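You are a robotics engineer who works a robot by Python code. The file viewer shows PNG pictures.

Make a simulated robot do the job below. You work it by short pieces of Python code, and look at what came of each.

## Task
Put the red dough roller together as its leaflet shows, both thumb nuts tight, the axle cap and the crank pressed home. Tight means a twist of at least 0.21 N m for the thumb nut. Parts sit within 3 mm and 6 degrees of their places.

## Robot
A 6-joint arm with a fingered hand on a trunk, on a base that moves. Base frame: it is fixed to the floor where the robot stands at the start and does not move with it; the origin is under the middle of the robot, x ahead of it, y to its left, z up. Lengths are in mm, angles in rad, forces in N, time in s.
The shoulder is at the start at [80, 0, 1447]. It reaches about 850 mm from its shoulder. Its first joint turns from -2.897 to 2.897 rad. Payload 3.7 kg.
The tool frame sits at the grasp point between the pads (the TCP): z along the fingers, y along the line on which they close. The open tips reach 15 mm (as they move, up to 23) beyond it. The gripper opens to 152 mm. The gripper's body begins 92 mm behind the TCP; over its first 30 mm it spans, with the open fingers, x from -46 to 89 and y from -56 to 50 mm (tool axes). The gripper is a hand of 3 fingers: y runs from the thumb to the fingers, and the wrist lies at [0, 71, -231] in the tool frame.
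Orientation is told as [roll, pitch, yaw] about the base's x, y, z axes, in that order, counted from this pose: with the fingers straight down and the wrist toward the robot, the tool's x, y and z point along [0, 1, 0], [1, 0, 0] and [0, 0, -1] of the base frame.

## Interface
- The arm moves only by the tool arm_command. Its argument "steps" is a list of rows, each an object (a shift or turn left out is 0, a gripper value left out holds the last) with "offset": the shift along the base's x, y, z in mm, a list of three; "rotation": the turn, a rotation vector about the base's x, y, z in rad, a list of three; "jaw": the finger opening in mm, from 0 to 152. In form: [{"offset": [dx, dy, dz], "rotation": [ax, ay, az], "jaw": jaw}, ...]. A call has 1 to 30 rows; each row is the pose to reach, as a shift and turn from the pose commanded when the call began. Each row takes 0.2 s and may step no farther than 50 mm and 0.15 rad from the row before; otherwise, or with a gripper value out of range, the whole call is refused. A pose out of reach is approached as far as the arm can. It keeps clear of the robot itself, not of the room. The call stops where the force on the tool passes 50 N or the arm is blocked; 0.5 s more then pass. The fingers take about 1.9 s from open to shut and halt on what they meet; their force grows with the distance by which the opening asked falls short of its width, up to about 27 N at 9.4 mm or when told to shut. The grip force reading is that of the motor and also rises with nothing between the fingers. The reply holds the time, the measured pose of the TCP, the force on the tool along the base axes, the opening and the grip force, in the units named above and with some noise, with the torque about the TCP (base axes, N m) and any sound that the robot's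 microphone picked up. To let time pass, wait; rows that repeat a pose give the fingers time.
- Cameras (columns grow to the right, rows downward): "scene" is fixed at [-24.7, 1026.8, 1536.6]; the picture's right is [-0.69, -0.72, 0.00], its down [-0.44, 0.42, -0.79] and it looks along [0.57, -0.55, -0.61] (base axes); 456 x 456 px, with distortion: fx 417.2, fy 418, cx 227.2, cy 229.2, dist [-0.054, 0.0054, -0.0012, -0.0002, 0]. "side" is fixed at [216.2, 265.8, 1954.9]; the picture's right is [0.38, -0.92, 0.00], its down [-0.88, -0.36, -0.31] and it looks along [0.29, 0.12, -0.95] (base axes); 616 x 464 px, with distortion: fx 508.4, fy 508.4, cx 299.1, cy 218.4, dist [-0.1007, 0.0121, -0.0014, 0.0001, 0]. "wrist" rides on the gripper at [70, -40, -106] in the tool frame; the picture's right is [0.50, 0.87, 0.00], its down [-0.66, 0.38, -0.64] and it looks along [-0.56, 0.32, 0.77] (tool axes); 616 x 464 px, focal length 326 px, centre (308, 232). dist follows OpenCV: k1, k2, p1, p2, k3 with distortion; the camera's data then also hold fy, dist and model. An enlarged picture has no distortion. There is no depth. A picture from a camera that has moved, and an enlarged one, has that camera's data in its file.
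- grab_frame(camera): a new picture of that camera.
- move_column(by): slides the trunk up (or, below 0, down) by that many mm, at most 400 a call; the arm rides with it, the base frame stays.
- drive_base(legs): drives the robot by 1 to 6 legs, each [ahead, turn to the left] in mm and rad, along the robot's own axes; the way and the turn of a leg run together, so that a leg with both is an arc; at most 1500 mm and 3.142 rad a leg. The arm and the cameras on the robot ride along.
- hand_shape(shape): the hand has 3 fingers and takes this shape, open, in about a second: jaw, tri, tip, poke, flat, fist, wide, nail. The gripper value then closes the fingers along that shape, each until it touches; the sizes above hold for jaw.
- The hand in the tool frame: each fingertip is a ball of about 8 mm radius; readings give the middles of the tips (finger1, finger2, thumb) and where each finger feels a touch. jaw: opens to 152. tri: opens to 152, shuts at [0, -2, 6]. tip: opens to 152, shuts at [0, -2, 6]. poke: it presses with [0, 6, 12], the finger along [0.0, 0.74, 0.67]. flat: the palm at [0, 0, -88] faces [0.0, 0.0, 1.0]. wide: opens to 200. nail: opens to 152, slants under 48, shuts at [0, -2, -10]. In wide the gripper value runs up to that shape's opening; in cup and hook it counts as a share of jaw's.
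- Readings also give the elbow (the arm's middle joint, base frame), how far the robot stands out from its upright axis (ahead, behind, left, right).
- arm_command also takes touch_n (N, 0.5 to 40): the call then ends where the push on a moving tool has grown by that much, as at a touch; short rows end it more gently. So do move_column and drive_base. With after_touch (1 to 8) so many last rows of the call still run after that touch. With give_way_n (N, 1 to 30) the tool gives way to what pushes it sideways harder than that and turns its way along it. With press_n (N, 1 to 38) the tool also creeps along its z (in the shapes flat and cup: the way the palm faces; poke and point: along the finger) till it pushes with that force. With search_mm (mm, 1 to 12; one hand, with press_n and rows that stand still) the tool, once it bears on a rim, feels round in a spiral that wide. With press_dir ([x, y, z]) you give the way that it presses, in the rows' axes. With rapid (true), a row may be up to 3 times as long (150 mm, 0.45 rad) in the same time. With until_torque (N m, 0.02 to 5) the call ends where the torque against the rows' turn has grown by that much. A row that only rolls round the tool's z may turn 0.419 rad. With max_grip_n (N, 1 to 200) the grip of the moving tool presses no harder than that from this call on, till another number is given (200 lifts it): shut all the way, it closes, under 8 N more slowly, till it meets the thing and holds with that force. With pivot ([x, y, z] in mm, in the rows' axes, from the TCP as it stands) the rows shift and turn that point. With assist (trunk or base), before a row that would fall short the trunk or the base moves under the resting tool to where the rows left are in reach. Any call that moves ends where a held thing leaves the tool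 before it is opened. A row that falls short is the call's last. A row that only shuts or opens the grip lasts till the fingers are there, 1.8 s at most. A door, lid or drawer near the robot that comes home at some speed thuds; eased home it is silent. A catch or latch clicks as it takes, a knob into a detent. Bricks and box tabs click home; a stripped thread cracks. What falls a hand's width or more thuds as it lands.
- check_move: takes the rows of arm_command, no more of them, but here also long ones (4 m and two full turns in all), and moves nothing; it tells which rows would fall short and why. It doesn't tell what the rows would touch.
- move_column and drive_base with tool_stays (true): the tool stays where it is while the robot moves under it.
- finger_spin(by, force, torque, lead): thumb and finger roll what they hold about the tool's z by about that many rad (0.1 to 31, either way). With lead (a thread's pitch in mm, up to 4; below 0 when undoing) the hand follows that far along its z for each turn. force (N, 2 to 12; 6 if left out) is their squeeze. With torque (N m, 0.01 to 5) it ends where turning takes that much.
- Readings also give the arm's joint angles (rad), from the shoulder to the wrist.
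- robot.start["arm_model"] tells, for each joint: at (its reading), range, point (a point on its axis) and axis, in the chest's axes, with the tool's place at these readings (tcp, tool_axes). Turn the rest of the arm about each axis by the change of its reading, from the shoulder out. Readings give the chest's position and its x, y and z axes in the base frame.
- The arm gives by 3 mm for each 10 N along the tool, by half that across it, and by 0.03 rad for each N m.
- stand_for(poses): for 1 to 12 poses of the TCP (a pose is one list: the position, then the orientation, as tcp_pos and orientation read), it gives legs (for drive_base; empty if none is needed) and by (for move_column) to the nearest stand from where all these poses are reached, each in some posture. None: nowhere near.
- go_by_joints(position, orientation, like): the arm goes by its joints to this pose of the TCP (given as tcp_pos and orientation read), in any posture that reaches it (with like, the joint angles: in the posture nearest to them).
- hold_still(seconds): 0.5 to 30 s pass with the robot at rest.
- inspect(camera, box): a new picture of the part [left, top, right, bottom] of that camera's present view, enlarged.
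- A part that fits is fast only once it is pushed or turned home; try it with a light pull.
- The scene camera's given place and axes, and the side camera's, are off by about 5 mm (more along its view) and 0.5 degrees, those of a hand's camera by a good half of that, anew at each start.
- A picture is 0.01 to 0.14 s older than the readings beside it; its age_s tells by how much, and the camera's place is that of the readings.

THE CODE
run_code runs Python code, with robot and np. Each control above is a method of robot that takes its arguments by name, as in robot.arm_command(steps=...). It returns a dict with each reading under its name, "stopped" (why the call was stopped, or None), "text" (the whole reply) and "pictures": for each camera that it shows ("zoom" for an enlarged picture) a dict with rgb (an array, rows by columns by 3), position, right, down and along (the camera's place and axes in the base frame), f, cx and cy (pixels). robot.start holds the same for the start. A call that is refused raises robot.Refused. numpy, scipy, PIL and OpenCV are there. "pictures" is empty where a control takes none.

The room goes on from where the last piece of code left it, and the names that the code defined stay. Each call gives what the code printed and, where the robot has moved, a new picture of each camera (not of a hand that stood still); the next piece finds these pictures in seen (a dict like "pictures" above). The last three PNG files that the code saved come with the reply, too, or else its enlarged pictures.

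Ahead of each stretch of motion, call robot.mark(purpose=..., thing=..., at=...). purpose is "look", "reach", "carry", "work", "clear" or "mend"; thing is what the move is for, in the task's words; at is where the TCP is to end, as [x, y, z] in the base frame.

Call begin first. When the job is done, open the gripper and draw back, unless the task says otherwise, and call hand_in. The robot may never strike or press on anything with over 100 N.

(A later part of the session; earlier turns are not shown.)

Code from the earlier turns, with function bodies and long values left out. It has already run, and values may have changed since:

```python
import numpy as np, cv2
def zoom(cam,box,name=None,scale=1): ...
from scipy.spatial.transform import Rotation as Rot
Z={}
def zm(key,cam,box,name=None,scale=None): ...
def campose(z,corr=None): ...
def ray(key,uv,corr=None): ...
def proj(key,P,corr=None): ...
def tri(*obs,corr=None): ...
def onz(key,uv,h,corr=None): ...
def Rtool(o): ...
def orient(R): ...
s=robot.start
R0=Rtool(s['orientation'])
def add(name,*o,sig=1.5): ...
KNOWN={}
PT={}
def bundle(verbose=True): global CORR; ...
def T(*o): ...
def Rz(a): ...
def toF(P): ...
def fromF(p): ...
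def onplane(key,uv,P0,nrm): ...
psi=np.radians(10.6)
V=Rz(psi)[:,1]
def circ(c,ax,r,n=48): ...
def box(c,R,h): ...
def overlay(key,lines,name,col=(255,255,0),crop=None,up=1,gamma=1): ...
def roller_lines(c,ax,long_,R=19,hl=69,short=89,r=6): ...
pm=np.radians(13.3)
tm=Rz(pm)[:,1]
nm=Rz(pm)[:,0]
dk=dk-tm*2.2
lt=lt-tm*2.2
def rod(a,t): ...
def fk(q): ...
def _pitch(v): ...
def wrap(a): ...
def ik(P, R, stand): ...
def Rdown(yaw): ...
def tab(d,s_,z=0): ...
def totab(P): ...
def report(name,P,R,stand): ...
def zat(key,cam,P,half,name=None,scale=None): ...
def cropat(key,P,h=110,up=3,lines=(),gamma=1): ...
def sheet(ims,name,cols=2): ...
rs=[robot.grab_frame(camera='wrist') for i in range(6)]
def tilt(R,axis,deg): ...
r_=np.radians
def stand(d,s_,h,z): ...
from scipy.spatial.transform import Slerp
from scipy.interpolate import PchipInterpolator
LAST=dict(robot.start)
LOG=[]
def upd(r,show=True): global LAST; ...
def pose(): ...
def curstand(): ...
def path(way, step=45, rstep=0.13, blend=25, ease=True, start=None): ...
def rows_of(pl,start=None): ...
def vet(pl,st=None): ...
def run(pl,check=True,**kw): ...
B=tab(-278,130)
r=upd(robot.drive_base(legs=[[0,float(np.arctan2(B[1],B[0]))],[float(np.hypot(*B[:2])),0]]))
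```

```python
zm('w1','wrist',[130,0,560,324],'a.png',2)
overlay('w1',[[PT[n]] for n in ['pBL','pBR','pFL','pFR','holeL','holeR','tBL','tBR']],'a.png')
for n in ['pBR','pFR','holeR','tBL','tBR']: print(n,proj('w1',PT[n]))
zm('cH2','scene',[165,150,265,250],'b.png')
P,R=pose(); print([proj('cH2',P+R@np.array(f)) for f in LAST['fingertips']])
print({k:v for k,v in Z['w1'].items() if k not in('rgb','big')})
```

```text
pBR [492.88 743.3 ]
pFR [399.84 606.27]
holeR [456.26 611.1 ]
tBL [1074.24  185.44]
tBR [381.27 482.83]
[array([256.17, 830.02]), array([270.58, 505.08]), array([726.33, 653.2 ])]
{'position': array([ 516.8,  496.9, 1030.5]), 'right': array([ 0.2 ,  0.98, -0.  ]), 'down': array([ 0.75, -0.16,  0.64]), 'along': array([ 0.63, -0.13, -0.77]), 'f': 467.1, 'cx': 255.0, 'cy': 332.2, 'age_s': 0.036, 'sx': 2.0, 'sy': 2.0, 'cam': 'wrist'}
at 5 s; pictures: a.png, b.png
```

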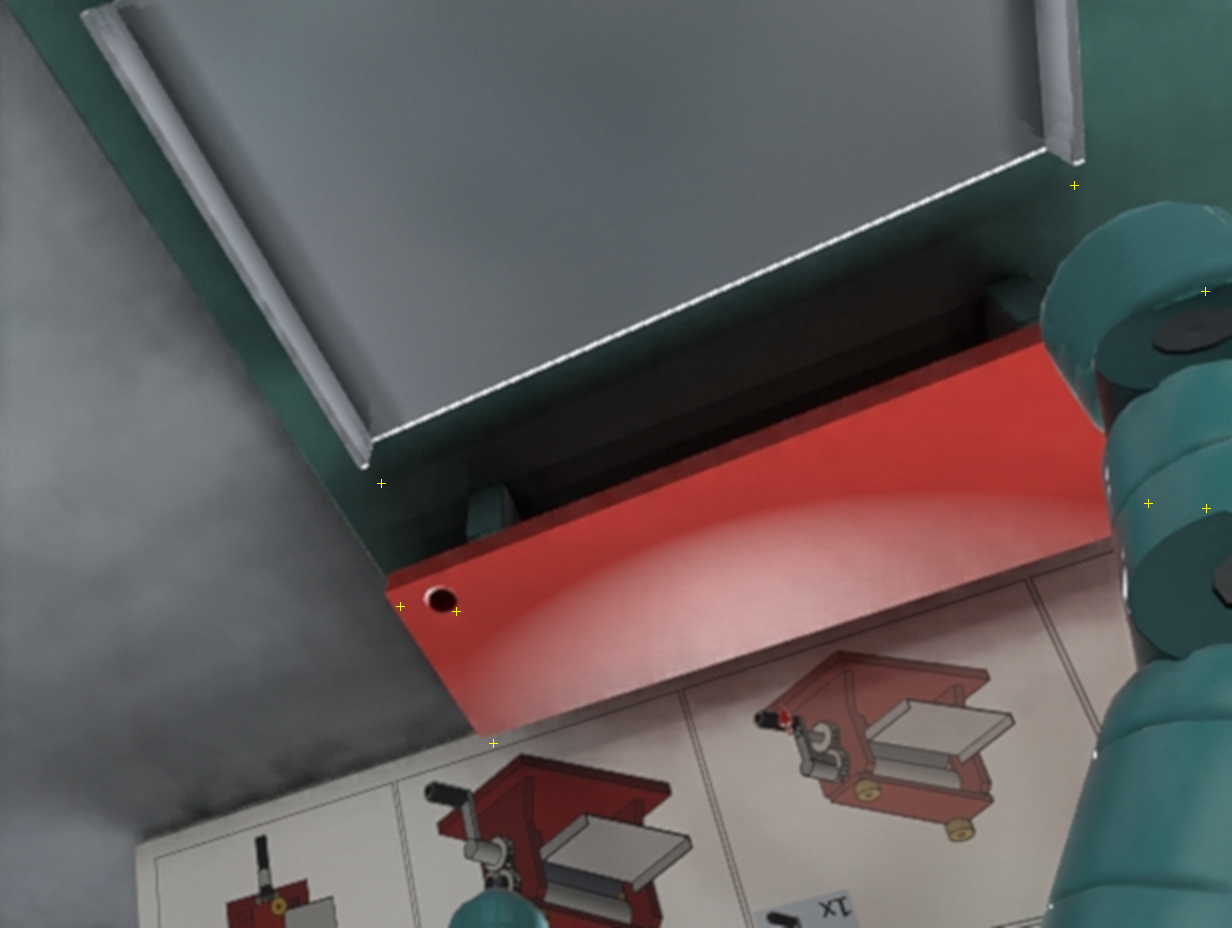

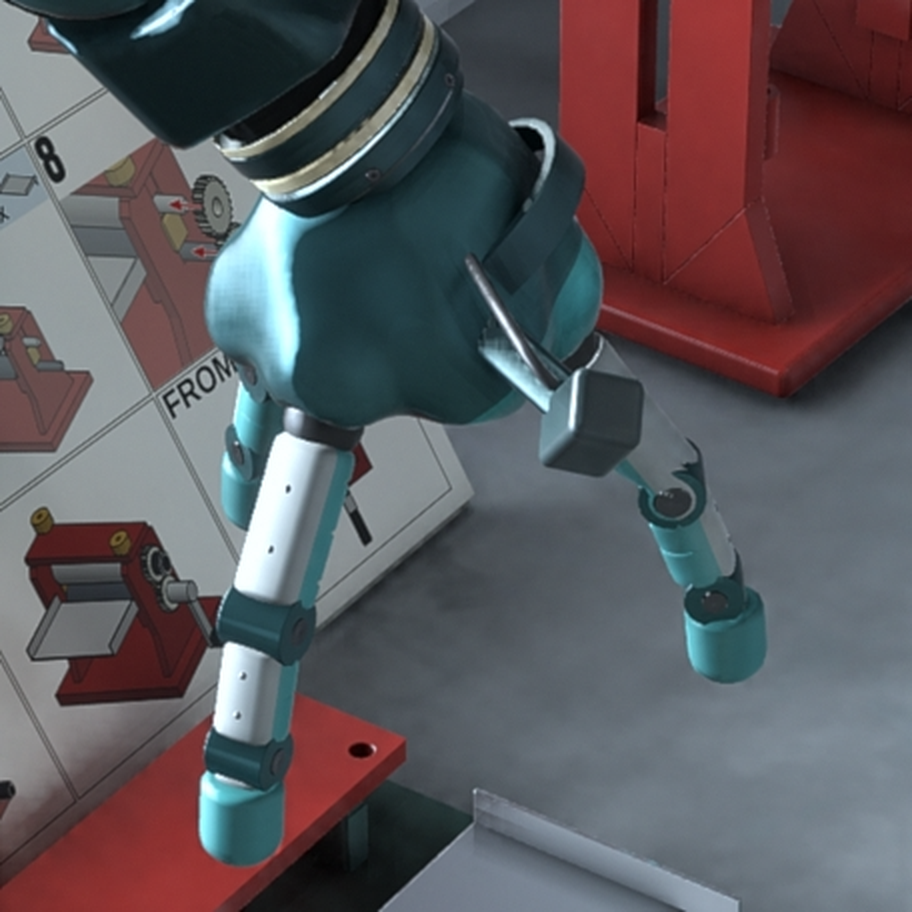

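```python
add('pBR',('w1',(481,737)));add('pFR',('w1',(386,592)));add('holeR',('w1',(441,599)));add('tBL',('w1',(1080,162)),sig=2.5);add('tBR',('w1',(365,467)),sig=2.5)
def tipvis(P,R,f): f=np.array(f,float); return P+R@(f+2.5*np.r_[f[:2]/np.linalg.norm(f[:2]),0])
for i,f in enumerate(s['fingertips']): KNOWN['f%d'%i]=tipvis(np.array(s['tcp_pos']),R0,f)
P,R=pose()
for i,f in enumerate(LAST['fingertips']): KNOWN['g%d'%i]=tipvis(P,R,f)
add('g0',('cH2',(240,834)),sig=6);add('g2',('cH2',(725,654)),sig=6)
old={n:PT[n].copy() for n in PT}
bundle()
for n in ['hub','holeL','holeR','studL_top','studR_top','nut1']: print(n,PT[n],PT[n]-old[n])
Rg=Rdown(pm+r_(-120))
hov=dk+nm*8.7; hov[2]=1025
pl=path([(hov,Rg,75)],step=48,rstep=0.145)
vet(pl)
print(robot.check_move(steps=rows_of(pl))['text'][:400])
```

```text
side [ 0.66  1.33 -6.13] [-0.11 -0.12  0.06]
scene [-1.41 -0.91 -0.71] [-0.21  0.39  0.08]
wrist [1.84 0.82 2.34] [-0.07  0.13 -0.25]
cost 13.743305853409513 56
hub [438.   799.88 849.02] [-3.04 -1.43  2.28]
holeL [654.19 620.48 839.23] [-3.64 -0.56  1.94]
holeR [651.81 453.44 839.23] [-3.59 -0.18  1.94]
studL_top [829.07 176.36 968.87] [-3.57  1.21  1.19]
studR_top [819.83  10.29 968.86] [-3.33  1.74  1.19]
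nut1 [397.21 646.11 827.55] [-2.75 -0.85  2.42]
rows 20 Dmax 615 joint margin -9.00 max dq 1.36 lowest elbow [  27.  337. 1253.]
would fall short: row 2, 3, 4, 5, 6, 7 (row 2: the arm is stretched; short by 4.0 mm and 0.035 rad; another posture of the arm reaches the last pose; with assist the robot looks for a place from which the rows are in reach)
fingertips at the last pose, as now bent (base frame): [[604.0, 708.0, 1019.0], [464.0, 749.0, 1019.0], [570.0, 849.0, 1019.0]]
at 5 s; pictures: scene, wrist, side
```

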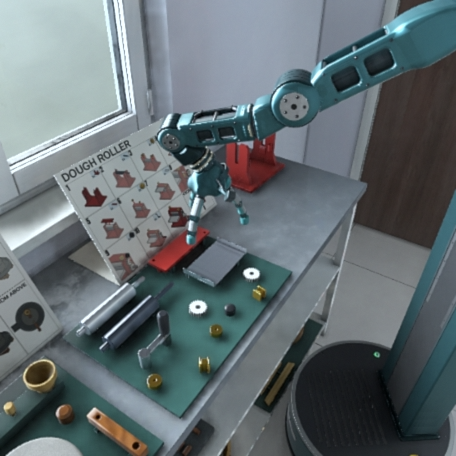

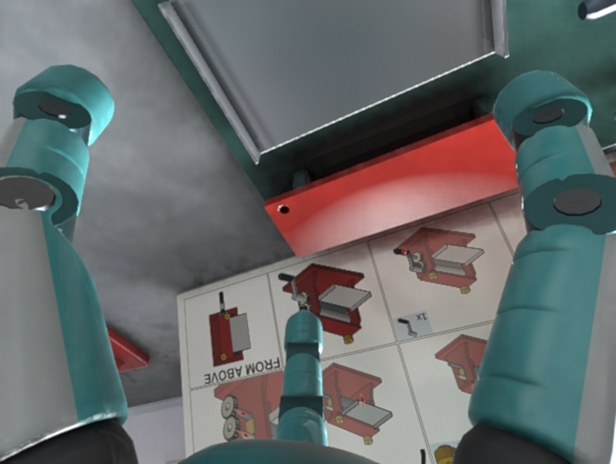

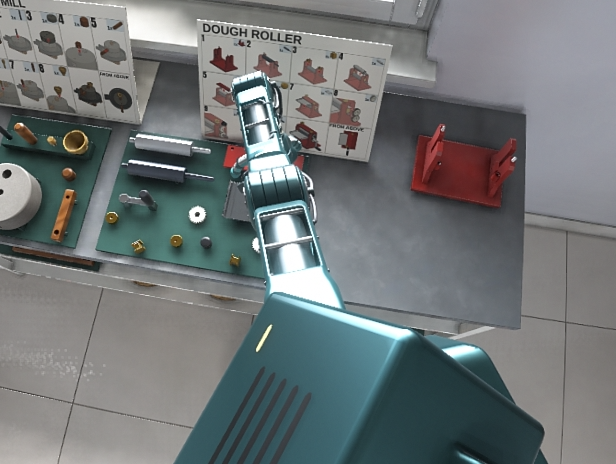

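```python
P,R=pose()
def mid(Ra,Rb,u): return Slerp([0,1],Rot.from_matrix([Ra,Rb]))(u).as_matrix()
for off,zz in [(35,975),(45,985),(55,985)]:
    m=(P*0.55+hov*0.45); m[2]=zz; m[:2]-=off*np.array([.7,.7])
    pl=path([(m,mid(R,Rg,.5),110),(hov,Rg,75)],step=48,rstep=0.145,blend=80)
    vet(pl); print([round(ik(p,R_,curstand())[1]) for p,R_,j in pl]); print(robot.check_move(steps=rows_of(pl))['text'][:200])
```

```text
rows 20 Dmax 604 joint margin -0.07 max dq 0.18 lowest elbow [  17.  291. 1212.]
[604, 604, 603, 601, 597, 593, 587, 581, 574, 569, 566, 565, 565, 566, 568, 571, 575, 582, 590, 595]
would fall short: row 4, 5, 6, 7, 8 (row 4: joint 5 at its end (1 is at the shoulder); short by 9.0 mm and 0.087 rad; another posture of the arm reaches the last pose; with assist the robot looks for 
rows 20 Dmax 603 joint margin -0.13 max dq 0.19 lowest elbow [   9.  287. 1204.]
[603, 602, 599, 596, 591, 585, 578, 570, 563, 557, 555, 555, 556, 558, 562, 566, 572, 580, 589, 595]
would fall short: row 2, 3, 4, 5, 6, 7, 8, 9, 10, 11 (row 2: joint 5 at its end (1 is at the shoulder); short by 5.0 mm and 0.052 rad; another posture of the arm reaches the last pose; with assist the
rows 20 Dmax 603 joint margin -0.16 max dq 0.19 lowest elbow [   2.  283. 1196.]
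[603, 601, 597, 593, 587, 580, 572, 563, 555, 549, 547, 548, 550, 553, 557, 563, 570, 578, 589, 595]
would fall short: row 2, 3, 4, 5, 6, 7, 8, 9, 10, 11, 12 (row 2: joint 5 at its end (1 is at the shoulder); short by 10.0 mm and 0.087 rad; another posture of the arm reaches the last pose; with assis
at 5 s; pictures: scene, wrist, side
```

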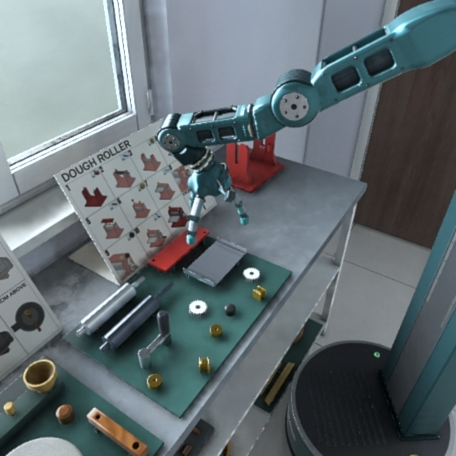

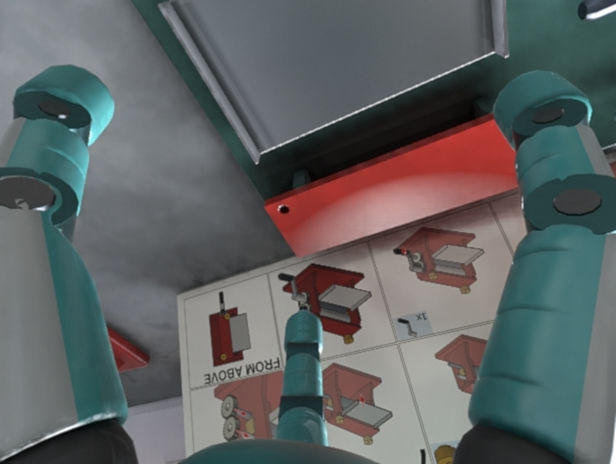

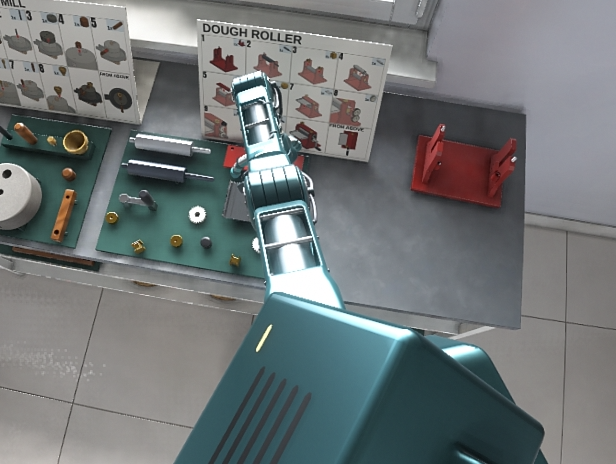

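```python
def fkw(q,st):
    p,R,_,_=fk(q); Rb=Rz(st[2]); return np.array([st[0],st[1],st[3]])+Rb@p,Rb@R
def resample(Pd,Rd,Jd,step,rstep,ease=True):
    Rd=Rot.from_matrix(Rd); c=np.maximum(np.linalg.norm(np.diff(Pd,axis=0),axis=1)/step,(Rd[1:]*Rd[:-1].inv()).magnitude()/rstep)+1e-9
    S=np.r_[0,np.cumsum(c)]; N=max(int(np.ceil(S[-1]+(1 if ease else 0))),1); v=np.ones(N)
    if ease and N>2: v[0]=v[-1]=.5
    u=np.minimum(np.cumsum(v)/v.sum()*S[-1],S[-1]); sl=Slerp(S,Rd)
    return [(np.array([np.interp(x,S,Pd[:,k]) for k in range(3)]),sl(x).as_matrix(),None if Jd is None else float(np.interp(x,S,Jd))) for x in u]
def jpath(way,step=47,rstep=0.14,st=None):
    st=st or curstand(); P0,R0_=pose(); ws=[(P0,R0_,LAST['gripper_width'])]+list(way); qs=[];js=[]
    for w in ws:
        o,D=ik(w[0],w[1],st)
        if not o: raise RuntimeError('no ik %s D=%.0f'%(w[0],D))
        qs.append(o[0][0]); js.append(w[2] if len(w)>2 and w[2] is not None else js[-1])
    S=np.r_[0,np.cumsum([max(np.linalg.norm(np.array(ws[i+1][0])-ws[i][0])/step,Rot.from_matrix(ws[i+1][1]@ws[i][1].T).magnitude()/rstep)**.7 for i in range(len(way))])]
    u=np.linspace(0,S[-1],300); Q=PchipInterpolator(S,np.array(qs))(u); F=[fkw(q,st) for q in Q]
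    hasj=any(len(w)>2 and w[2] is not None for w in way)
    return resample(np.array([f[0] for f in F]),np.array([f[1] for f in F]),np.interp(u,S,js) if hasj else None,step,rstep)
pl=jpath([(hov,Rg,75)]); vet(pl); print(np.array([totab(p) for p,_,_ in pl]).round().T)
t=robot.check_move(steps=rows_of(pl))['text']; print(t[:200])
if 'would fall short' not in t:
    r=run(pl)
```

```text
rows 23 Dmax 603 joint margin 0.03 max dq 0.14 lowest elbow [  55.  284. 1252.]
[[ 235.  252.  268.  283.  295.  305.  313.  319.  323.  324.  324.  322.  318.  313.  307.  300.  292.  284.  275.  266.  256.  247.  242.]
 [ 333.  340.  347.  355.  362.  369.  377.  385.  393.  402.  412.  423.  435.  448.  463.  480.  498.  518.  539.  561.  585.  610.  622.]
 [ 923.  925.  929.  934.  939.  946.  953.  959.  966.  972.  977.  982.  986.  989.  992.  995.  997. 1000. 1004. 1008. 1014. 1021. 1025.]]
every row is in reach
fingertips at the last pose, as now bent (base frame): [[604.0, 708.0, 1019.0], [464.0, 750.0, 1019.0], [570.0, 849.0, 1019.0]]
t 9.7 tcp [545.3, 768.9, 1024.0] o [0.001, -0.001, -1.86] F [0.4, -0.4, 0.0] T [-0.01, 0.0, -0.02] w 74.5 gf 0.0 
  tips [[39.7, 22.3, 5.8], [-39.3, 23.5, 5.6], [-0.7, -45.8, 5.5]] q [-0.136, 0.955, 0.0, 0.66, 0.237, -0.953, 2.766] chest z 1446.5 
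  stopped: None {"joints allow a turn about the tool's z of": [0.175, -0.349]}
at 10 s; pictures: scene, wrist, side
```

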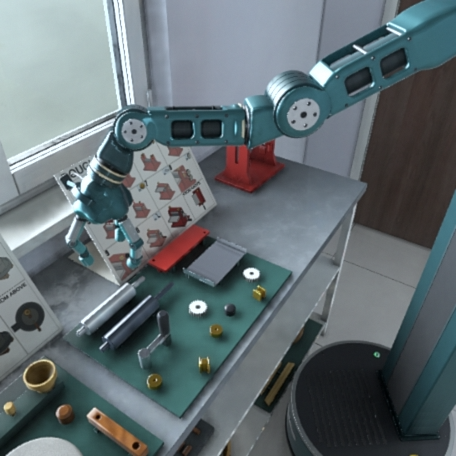

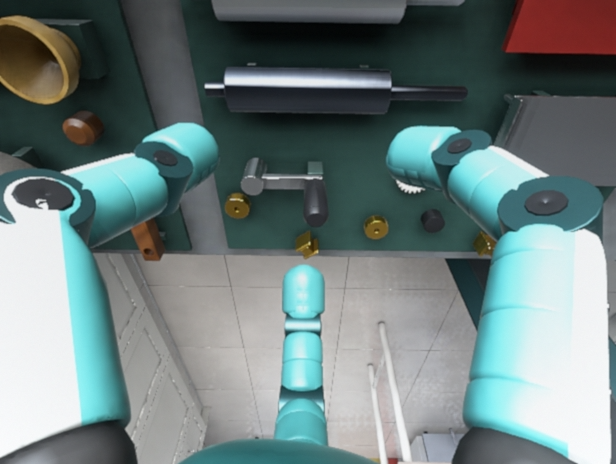

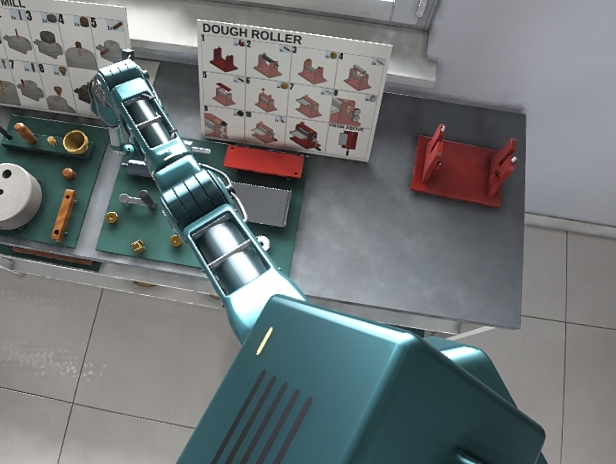

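```python
zm('w2','wrist',[200,95,470,298],None,2); zm('w2b','wrist',[380,0,616,178],None,2)
names=['nut1','nut2','hub','handle','blk1','gear1']
overlay('w2',[[PT[n]] for n in names],'a.png',gamma=.7)
overlay('w2b',[[PT[n]] for n in ['pFL','tBL','holeL']],'b.png',gamma=.7)
for n in names: print(n,proj('w2',PT[n]))
for n in ['pFL','tBL']: print(n,proj('w2b',PT[n]))
zm('cH3','scene',[55,170,155,270],'c.png')
P,R=pose(); print([proj('cH3',tipvis(P,R,f)) for f in LAST['fingertips']])
```

```text
nut1 [804.86 609.77]
nut2 [160.74 513.3 ]
hub [229.88 402.76]
handle [526.59 559.49]
blk1 [486.46 708.35]
gear1 [986.79 359.62]
pFL [660.29 242.17]
tBL [747.98 494.85]
[array([595.32, 617.16]), array([714.33, 844.9 ]), array([306.7 , 833.13])]
at 10 s; pictures: a.png, b.png, c.png
```

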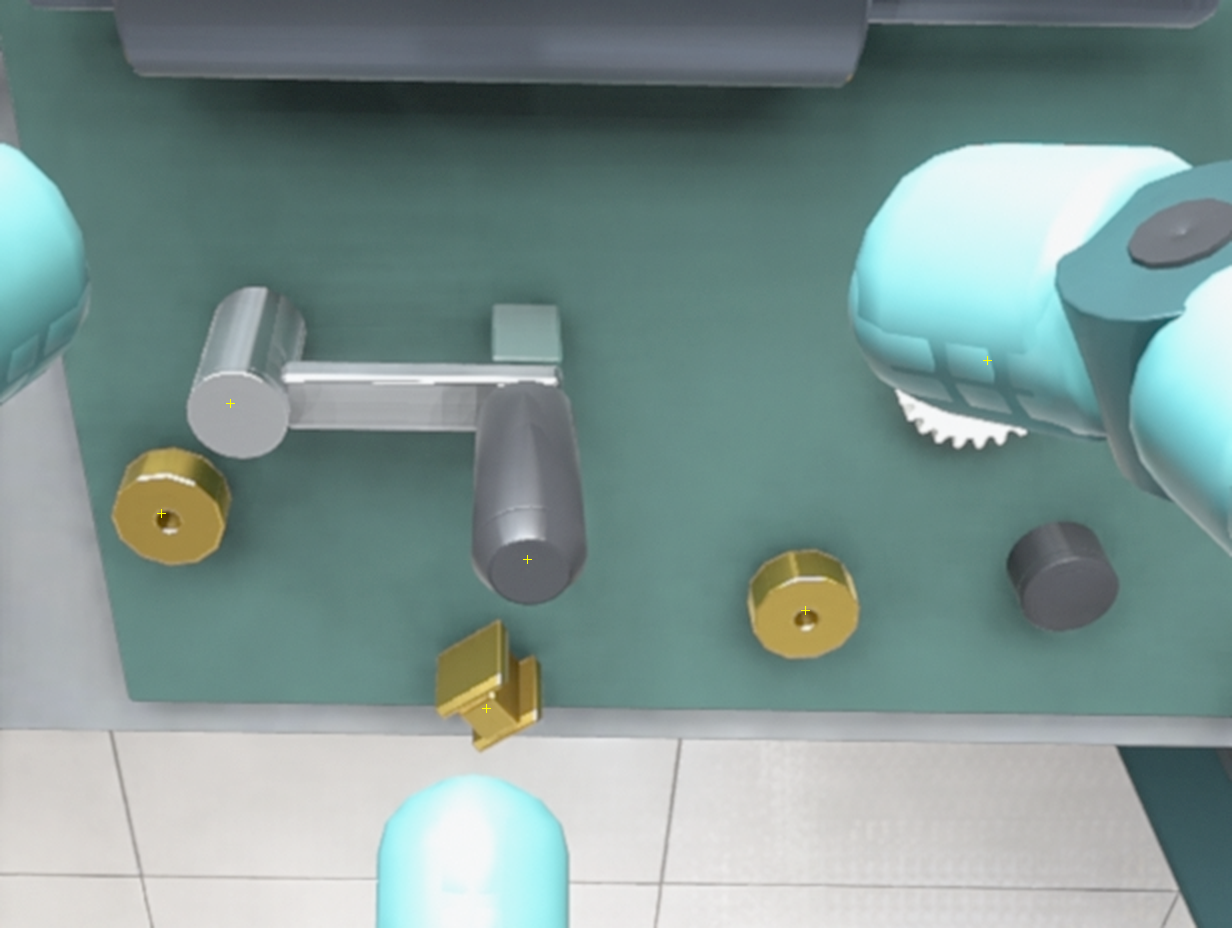

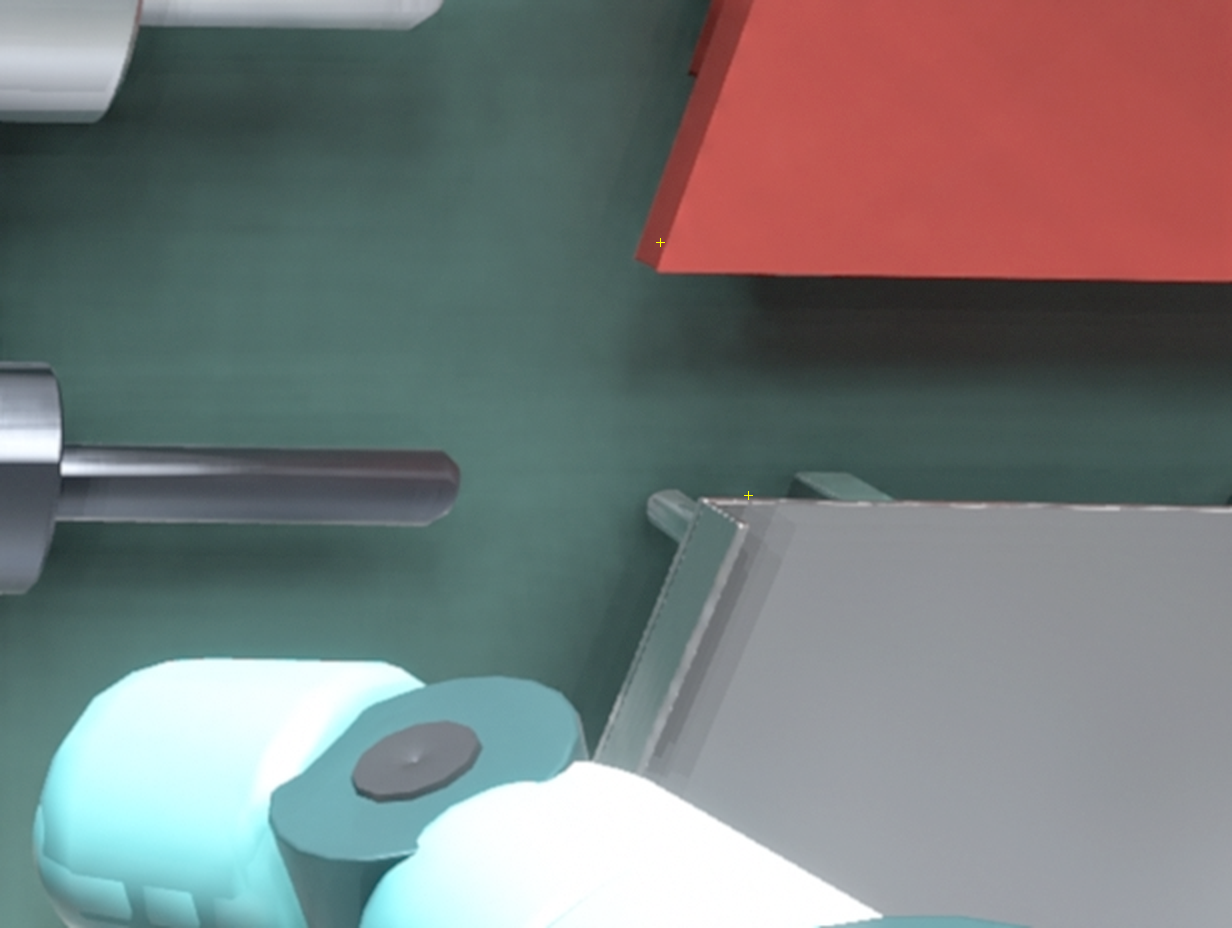

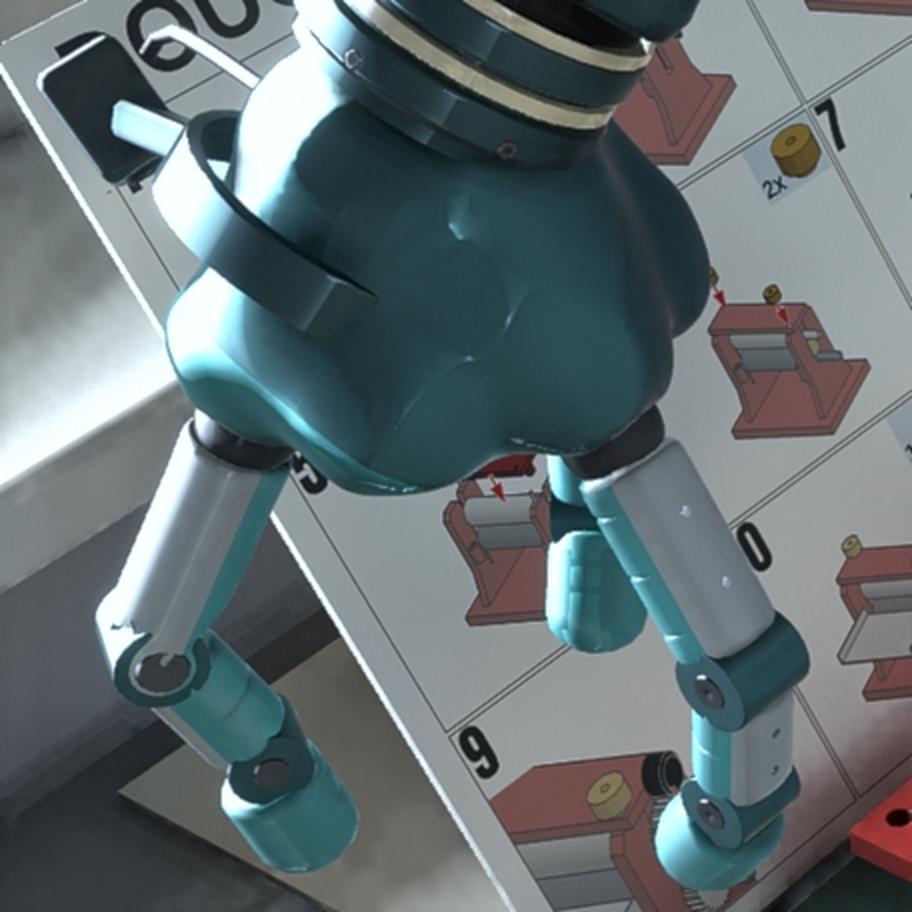

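```python
add('nut1',('w2',(806,620)));add('nut2',('w2',(168,521)));add('hub',('w2',(239,415)));add('handle',('w2',(529,571)))
add('pFL',('w2b',(659,272)),sig=2);add('tBL',('w2b',(745,524)),sig=3)
add('cap',('w2',(1066,591)),('sG',(167,256)),('cT',(596,713)),sig=4)
P,R=pose()
for i,f in enumerate(LAST['fingertips']): KNOWN['h%d'%i]=tipvis(P,R,f)
add('h0',('cH3',(594,612)),sig=8);add('h1',('cH3',(716,846)),sig=8);add('h2',('cH3',(302,828)),sig=8)
old={n:PT[n].copy() for n in PT}
bundle()
for n in ['hub','holeL','holeR','studL_top','studR_top','nut1']: print(n,PT[n],PT[n]-old[n])
dkL=tri(('sR',(120,447)),('cR',(259,763)))[0]; dkR=tri(('sR',(986,580)),('cR',(848,215)))[0]
ltL=tri(('sR',(192,207)),('cR',(65,637)))[0]; ltR=tri(('sR',(951,320)),('cR',(610,170)))[0]
print(dkL,dkR,ltL,ltR)
dk=dkL-tm*90.2; dk[2]=(dkL[2]+dkR[2])/2; lt=ltL-tm*90.2; lt[2]=dk[2]
zm('w2c','wrist',[190,0,480,218],None,2)
def rl(c,ax,lg): return roller_lines(c,ax,lg,R=18,hl=69,short=91)
overlay('w2c',rl(dk,tm,140)+rl(lt,tm,116),'a.png',gamma=.7); print(dk,lt)
```

```text
side [ 0.61  2.36 -6.96] [-0.17 -0.09  0.11]
scene [-1.78 -1.8  -2.1 ] [-0.28  0.4   0.12]
wrist [1.8  0.24 0.65] [-0.03  0.06 -0.53]
cost 19.224134867834888 68
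hub [436.45 798.83 849.62] [-1.55 -1.05  0.6 ]
holeL [652.44 620.1  839.89] [-1.75 -0.37  0.66]
holeR [650.31 453.35 839.89] [-1.5  -0.09  0.66]
studL_top [827.49 177.08 969.56] [-1.58  0.72  0.69]
studR_top [818.53  11.22 969.56] [-1.3   0.92  0.7 ]
nut1 [395.98 645.52 828.08] [-1.23 -0.59  0.53]
[512.41 852.11 831.81] [565.62 630.58 829.22] [580.13 868.16 831.51] [627.83 670.45 829.82]
[533.16 764.33 830.52] [600.88 780.38 830.52]
at 10 s; pictures: a.png
```

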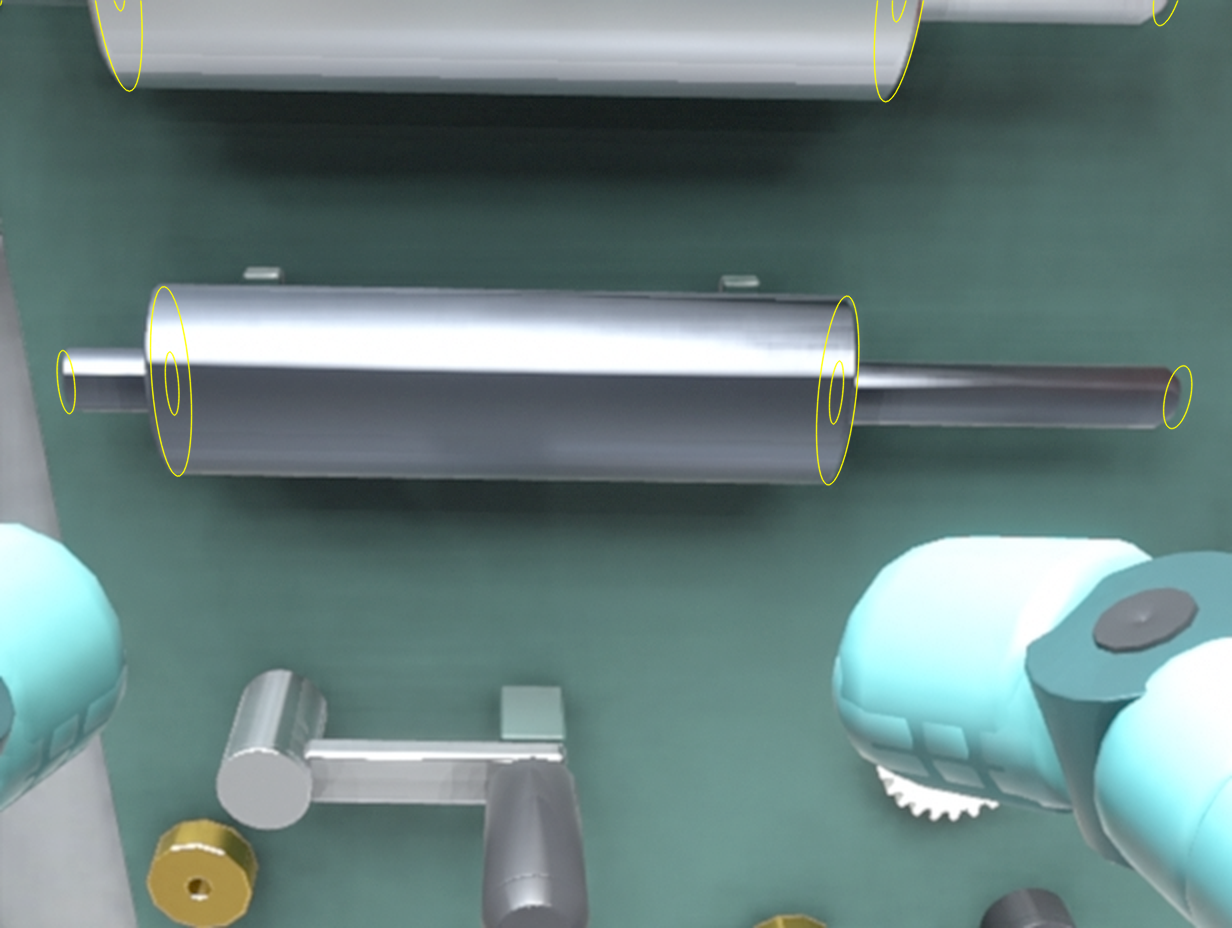

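```python
P,R=pose()
def tool(X): P,R=pose(); return (np.array(X)-P)@R
for uv in [(163,672),(268,772),(245,440)]:
    print([tool(onplane('cH3',uv,P+R[:,0]*x,R[:,0])).round() for x in (-11,11)])
print('handle',totab(PT['handle']),'tcp',totab(P))
```

```text
[array([-11., -65., -51.]), array([ 11., -65., -34.])]
[array([-11., -52., -20.]), array([ 11., -51.,  -2.])]
[array([-11., -40., -97.]), array([ 11., -39., -82.])]
handle [141.43 613.23 904.37] tcp [ 240.56  622.83 1024.  ]
at 10 s; pictures: none, as the robot has not moved
```

```python
G=dk+nm*8.7+[0,0,4.5]
robot.mark(purpose='reach',thing='dark roller',at=G.round().tolist())
r=upd(robot.move_column(by=-185))
pl=path([(G,Rg,62)]); vet(pl); r=run(pl)
```

```text
t 12.6 tcp [545.2, 768.6, 839.9] o [0.001, -0.001, -1.86] F [-0.1, 0.4, -0.1] T [0.0, 0.01, -0.03] w 74.5 gf 0.0 
  tips [[39.7, 22.3, 5.8], [-39.3, 23.5, 5.6], [-0.7, -45.8, 5.5]] q [-0.136, 0.956, 0.0, 0.654, 0.239, -0.949, 2.765] chest z 1263.2 
  stopped: None {}
rows 1 Dmax 592 joint margin 0.23 max dq 0.00 lowest elbow [   8.  381. 1088.]
t 13.3 tcp [541.4, 766.7, 835.3] o [0.001, -0.001, -1.86] F [0.1, 0.4, 0.1] T [0.02, 0.01, -0.01] w 64.0 gf 3.9 
  tips [[34.4, 19.0, 5.9], [-33.4, 19.0, 6.0], [-0.4, -38.6, 6.8]] q [-0.14, 0.934, 0.0, 0.684, 0.236, -0.955, 2.772] chest z 1263.2 
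  stopped: None {"joints allow a turn about the tool's z of": [0.175, -0.349]}
at 13 s; pictures: scene, wrist, side
```

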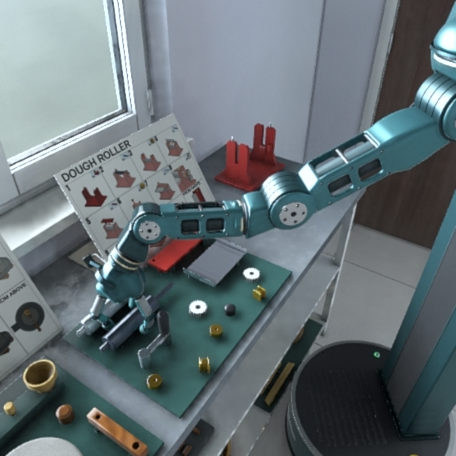

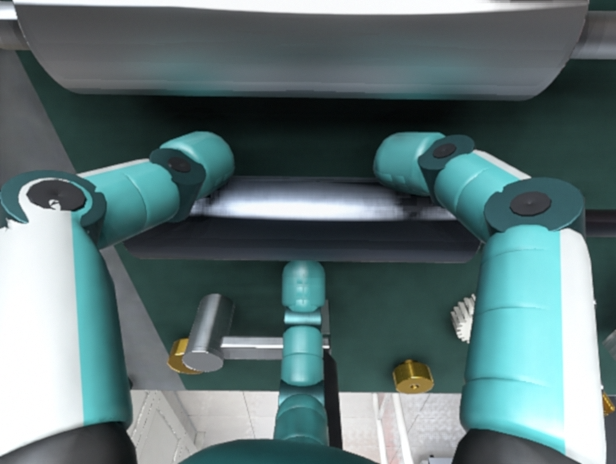

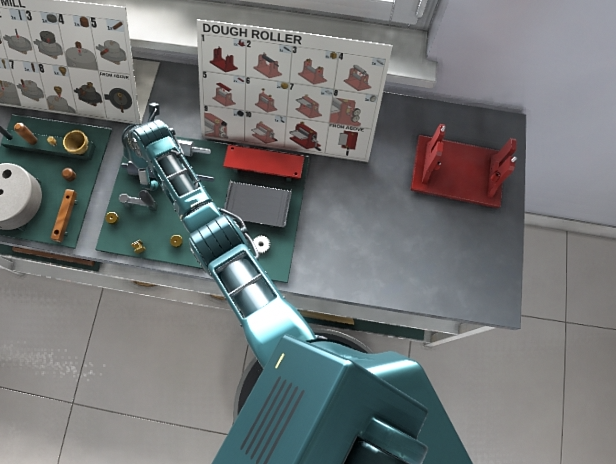

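```python
print(LAST['text'])
r=upd(robot.arm_command(steps=[{'jaw':0}])); print(r['text'])
zm('w3','wrist',[100,60,516,373],None,2)
overlay('w3',rl(dk,tm,140),'a.png',gamma=.7)
```

```text
time_s: 13.3
tcp_pos: [541.4, 766.7, 835.3]
orientation: [0.001, -0.001, -1.86]
contact_force: [0.1, 0.4, 0.1]
wrist_torque: [0.02, 0.01, -0.01]
gripper_width: 64.0
grip_force: 3.9
shape: jaw
fingertips: [[34.4, 19.0, 5.9], [-33.4, 19.0, 6.0], [-0.4, -38.6, 6.8]]
joint angles: [-0.14, 0.934, 0.0, 0.684, 0.236, -0.955, 2.772]
elbow: [375.0, 482.7, 1091.6]
joints allow a turn about the tool's z of: [0.175, -0.349]
trunk travel left (down, up): [-622.0, 218.0]
robot x, y, heading: [157.0, 176.4, 0.842]
stands out: [789.0, 268.0, 304.0, 304.0]
chest position: [158.1, 175.0, 1263.2]
chest axes: [[0.666, 0.746, 0.0001], [-0.746, 0.666, -0.0001], [-0.0001, 0.0, 1.0]]
t 14.0 tcp [542.3, 767.0, 834.9] o [0.0, 0.002, -1.863] F [1.7, 2.3, 0.8] T [0.02, -0.03, -0.05] w 50.3 gf 0.0 
  tips [[33.3, 18.4, 6.2], [-28.6, 16.2, 6.1], [-0.1, -33.8, 7.5]] q [-0.138, 0.935, 0.0, 0.682, 0.234, -0.953, 2.772] chest z 1263.2 
  stopped: None {'mean force': [0.86, 0.75, 0.32], 'touch': [None, [-22.4, 12.6, 6.2], [-6.2, -30.2, 6.8]], "joints allow a turn about the tool's z of": [0.175, -0.349]}
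time_s: 14.0
tcp_pos: [542.3, 767.0, 834.9]
orientation: [0.0, 0.002, -1.863]
contact_force: [1.7, 2.3, 0.8]
mean force: [0.86, 0.75, 0.32]
wrist_torque: [0.02, -0.03, -0.05]
gripper_width: 50.3
grip_force: 0.0
shape: jaw
fingertips: [[33.3, 18.4, 6.2], [-28.6, 16.2, 6.1], [-0.1, -33.8, 7.5]]
touch: [-, [-22.4, 12.6, 6.2], [-6.2, -30.2, 6.8]]
joint angles: [-0.138, 0.935, 0.0, 0.682, 0.234, -0.953, 2.772]
elbow: [375.3, 480.2, 1089.9]
joints allow a turn about the tool's z of: [0.175, -0.349]
trunk travel left (down, up): [-622.0, 218.0]
robot x, y, heading: [157.0, 176.4, 0.842]
stands out: [790.0, 268.0, 304.0, 304.0]
chest position: [158.5, 175.3, 1263.2]
chest axes: [[0.666, 0.746, -0.0004], [-0.746, 0.666, 0.0], [0.0003, 0.0003, 1.0]]
at 14 s; pictures: scene, wrist, side, a.png
```

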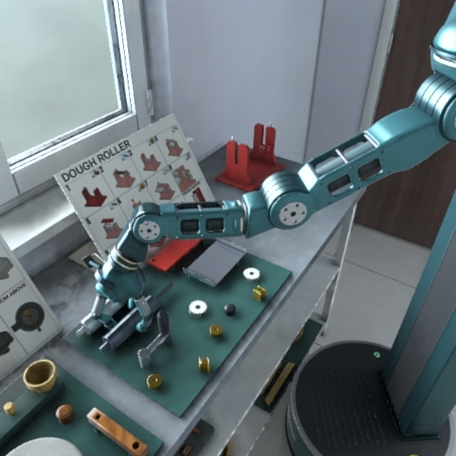

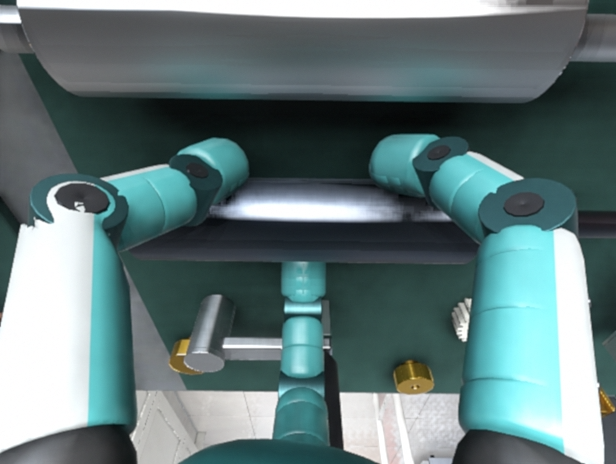

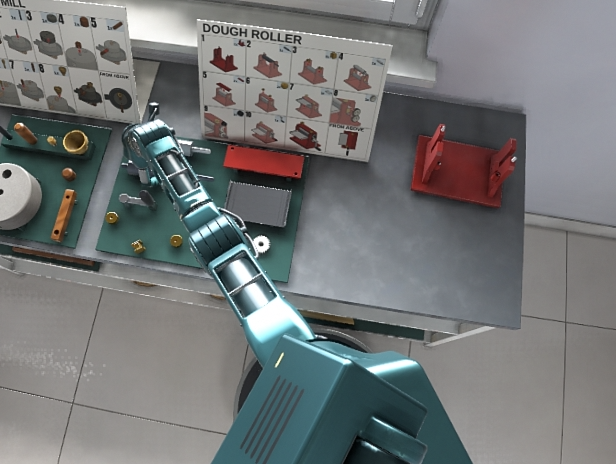

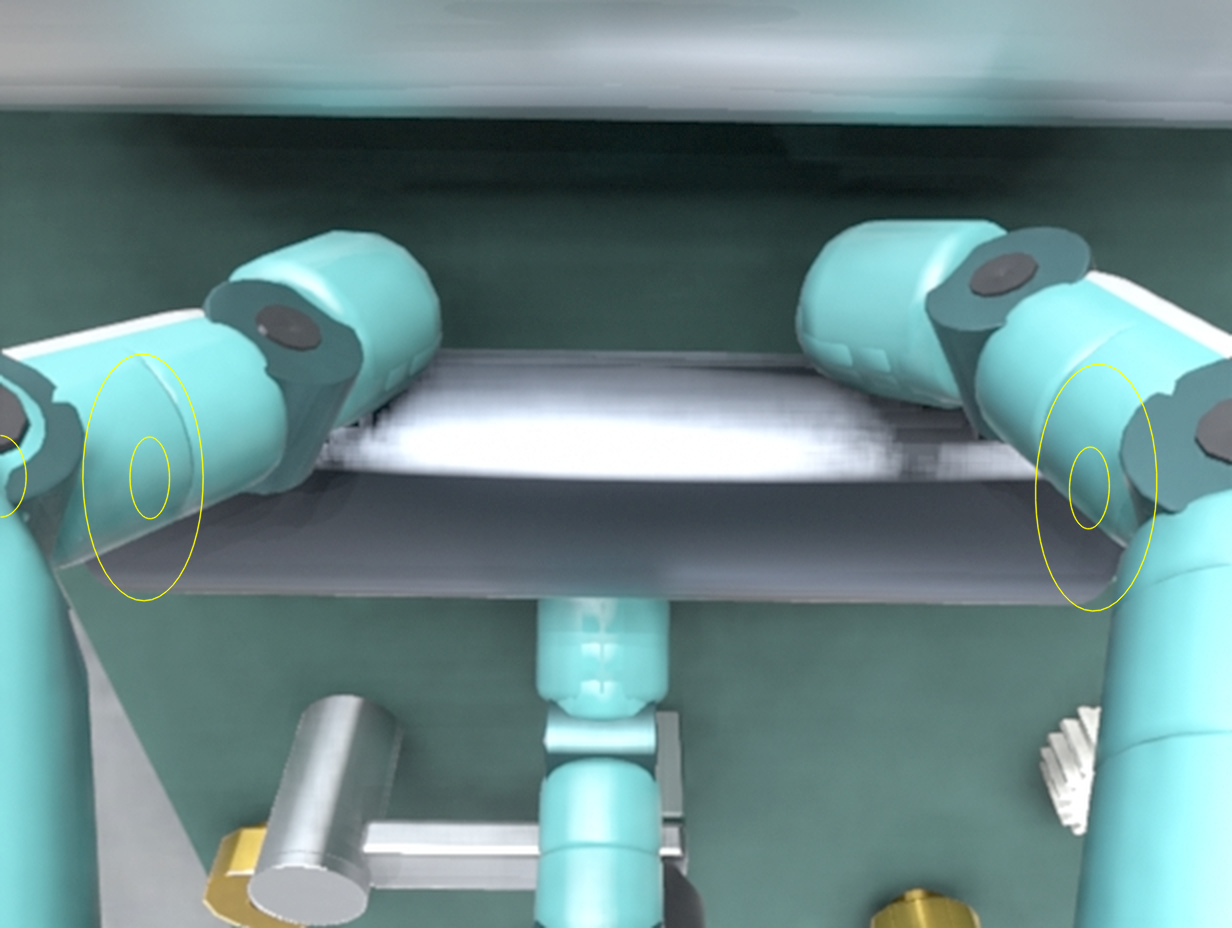

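```python
r=upd(robot.hold_still(seconds=0.6))
```

```text
t 14.6 tcp [543.8, 767.2, 835.5] o [0.002, 0.004, -1.864] F [2.9, 3.1, 0.6] T [0.05, -0.05, -0.06] w 46.8 gf 0.1 
  tips [[33.3, 18.4, 6.2], [-30.3, 17.0, 6.4], [0.1, -30.0, 6.6]] q [-0.138, 0.935, 0.0, 0.681, 0.234, -0.949, 2.772] chest z 1263.1 
  stopped: None {'mean force': [3.1, 2.31, 0.5], 'touch': [None, [-23.2, 12.8, 6.4], [-5.3, -27.2, 7.0]]}
at 15 s; pictures: scene, wrist, side
```

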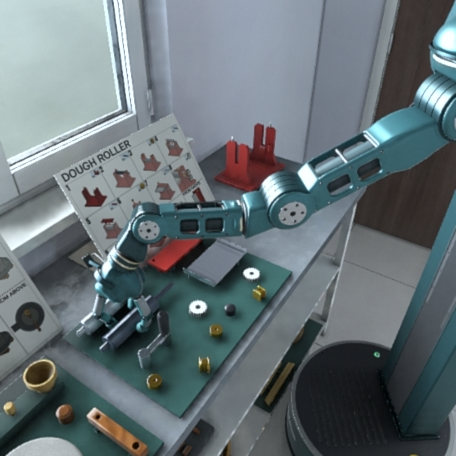

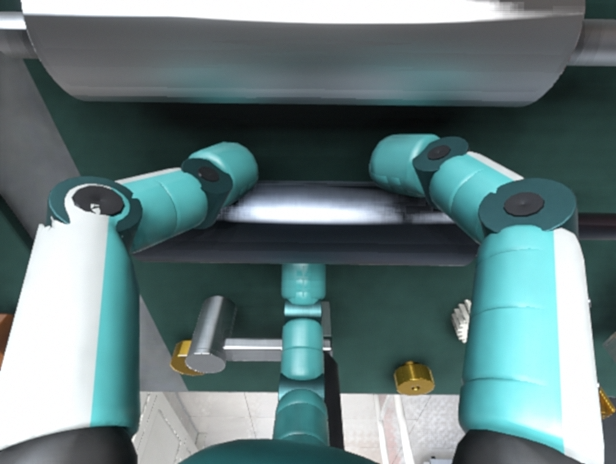

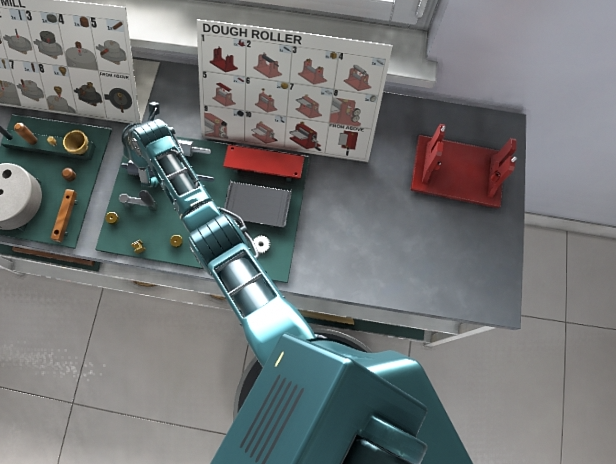

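```python
zm('w4','wrist',[350,110,480,210],'a.png',1.6)
zat('c4','scene',dk,40,'b.png')
overlay('c4',rl(dk,tm,140),'b.png',gamma=.7)
print(LAST['text'])
```

```text
time_s: 14.6
tcp_pos: [543.8, 767.2, 835.5]
orientation: [0.002, 0.004, -1.864]
contact_force: [2.9, 3.1, 0.6]
mean force: [3.1, 2.31, 0.5]
wrist_torque: [0.05, -0.05, -0.06]
gripper_width: 46.8
grip_force: 0.1
shape: jaw
fingertips: [[33.3, 18.4, 6.2], [-30.3, 17.0, 6.4], [0.1, -30.0, 6.6]]
touch: [-, [-23.2, 12.8, 6.4], [-5.3, -27.2, 7.0]]
joint angles: [-0.138, 0.935, 0.0, 0.681, 0.234, -0.949, 2.772]
elbow: [374.6, 480.4, 1092.0]
trunk travel left (down, up): [-622.0, 218.0]
robot x, y, heading: [157.0, 176.4, 0.842]
stands out: [791.0, 268.0, 304.0, 304.0]
chest position: [158.5, 175.3, 1263.1]
chest axes: [[0.666, 0.7459, -0.0007], [-0.7459, 0.666, 0.0001], [0.0006, 0.0005, 1.0]]
at 15 s; pictures: a.png, b.png
```

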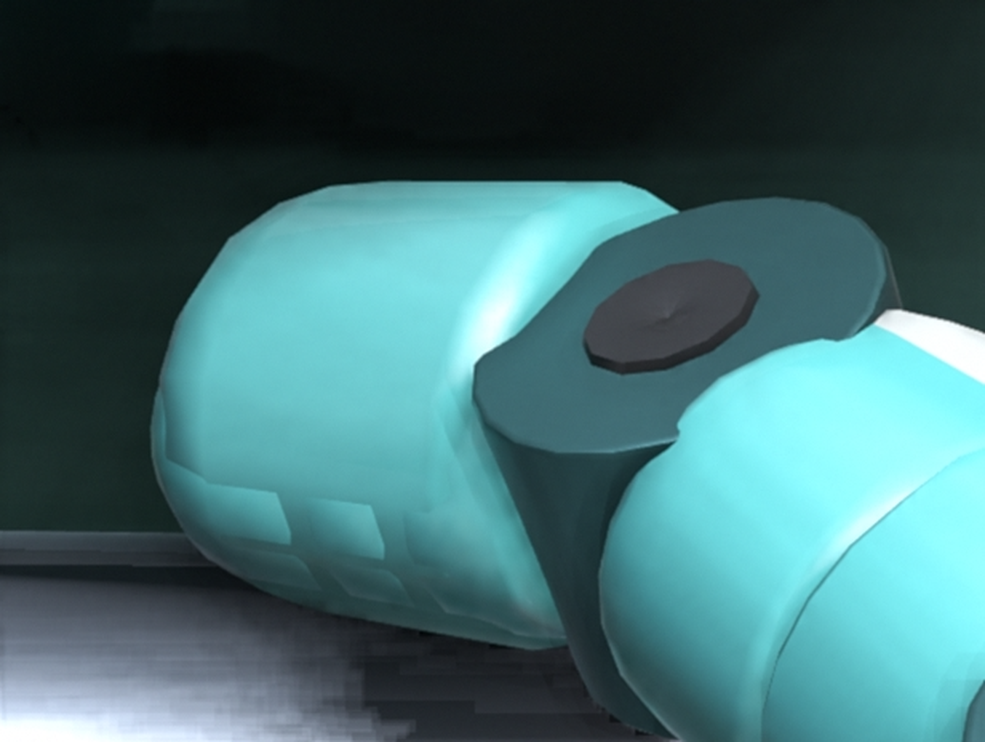

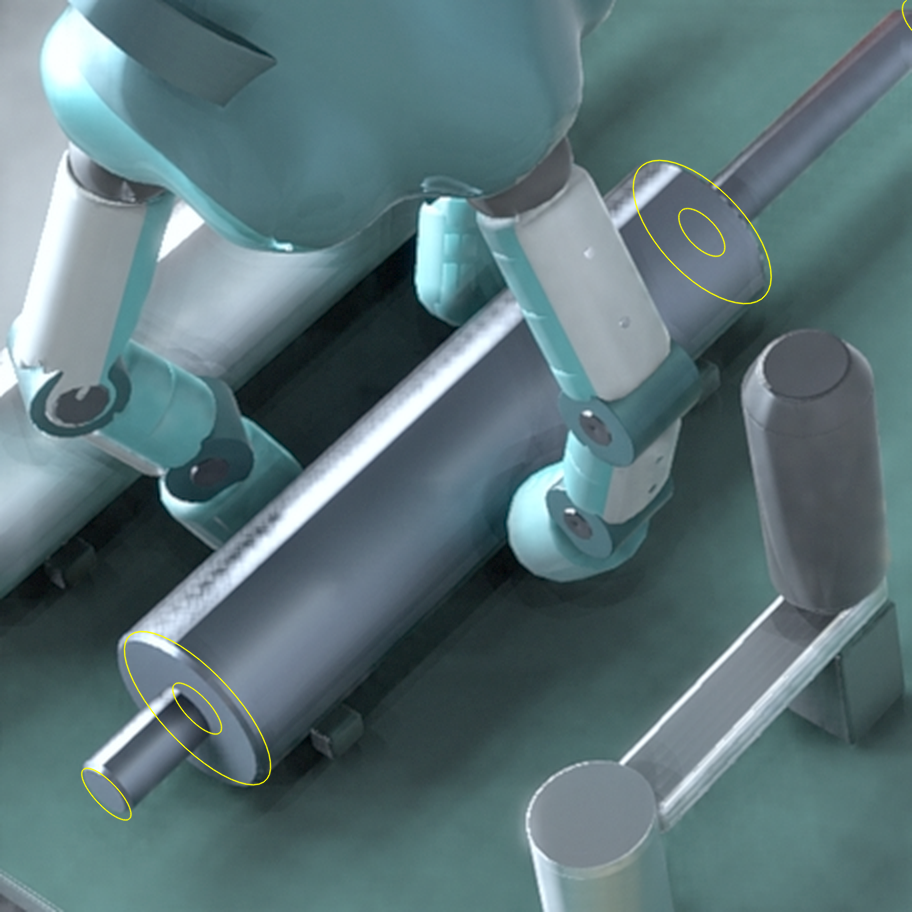

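```python
r=upd(robot.arm_command(steps=[{'jaw':0},{'jaw':0},{'jaw':0}]))
```

```text
t 15.7 tcp [545.5, 766.8, 835.8] o [0.006, 0.004, -1.86] F [5.3, 3.3, 0.5] T [0.0, -0.1, -0.01] w 41.9 gf 27.1 
  tips [[17.9, 9.4, 0.3], [-30.1, 16.6, 6.0], [-0.4, -19.7, 2.4]] q [-0.138, 0.937, 0.0, 0.681, 0.232, -0.949, 2.768] chest z 1263.1 
  stopped: None {'mean force': [4.59, 3.39, 0.41], 'touch': [[12.9, 13.3, 4.5], [-27.0, 15.0, 5.9], [-3.7, -16.4, 3.8]], "joints allow a turn about the tool's z of": [0.175, -0.349]}
at 16 s; pictures: scene, wrist, side
```

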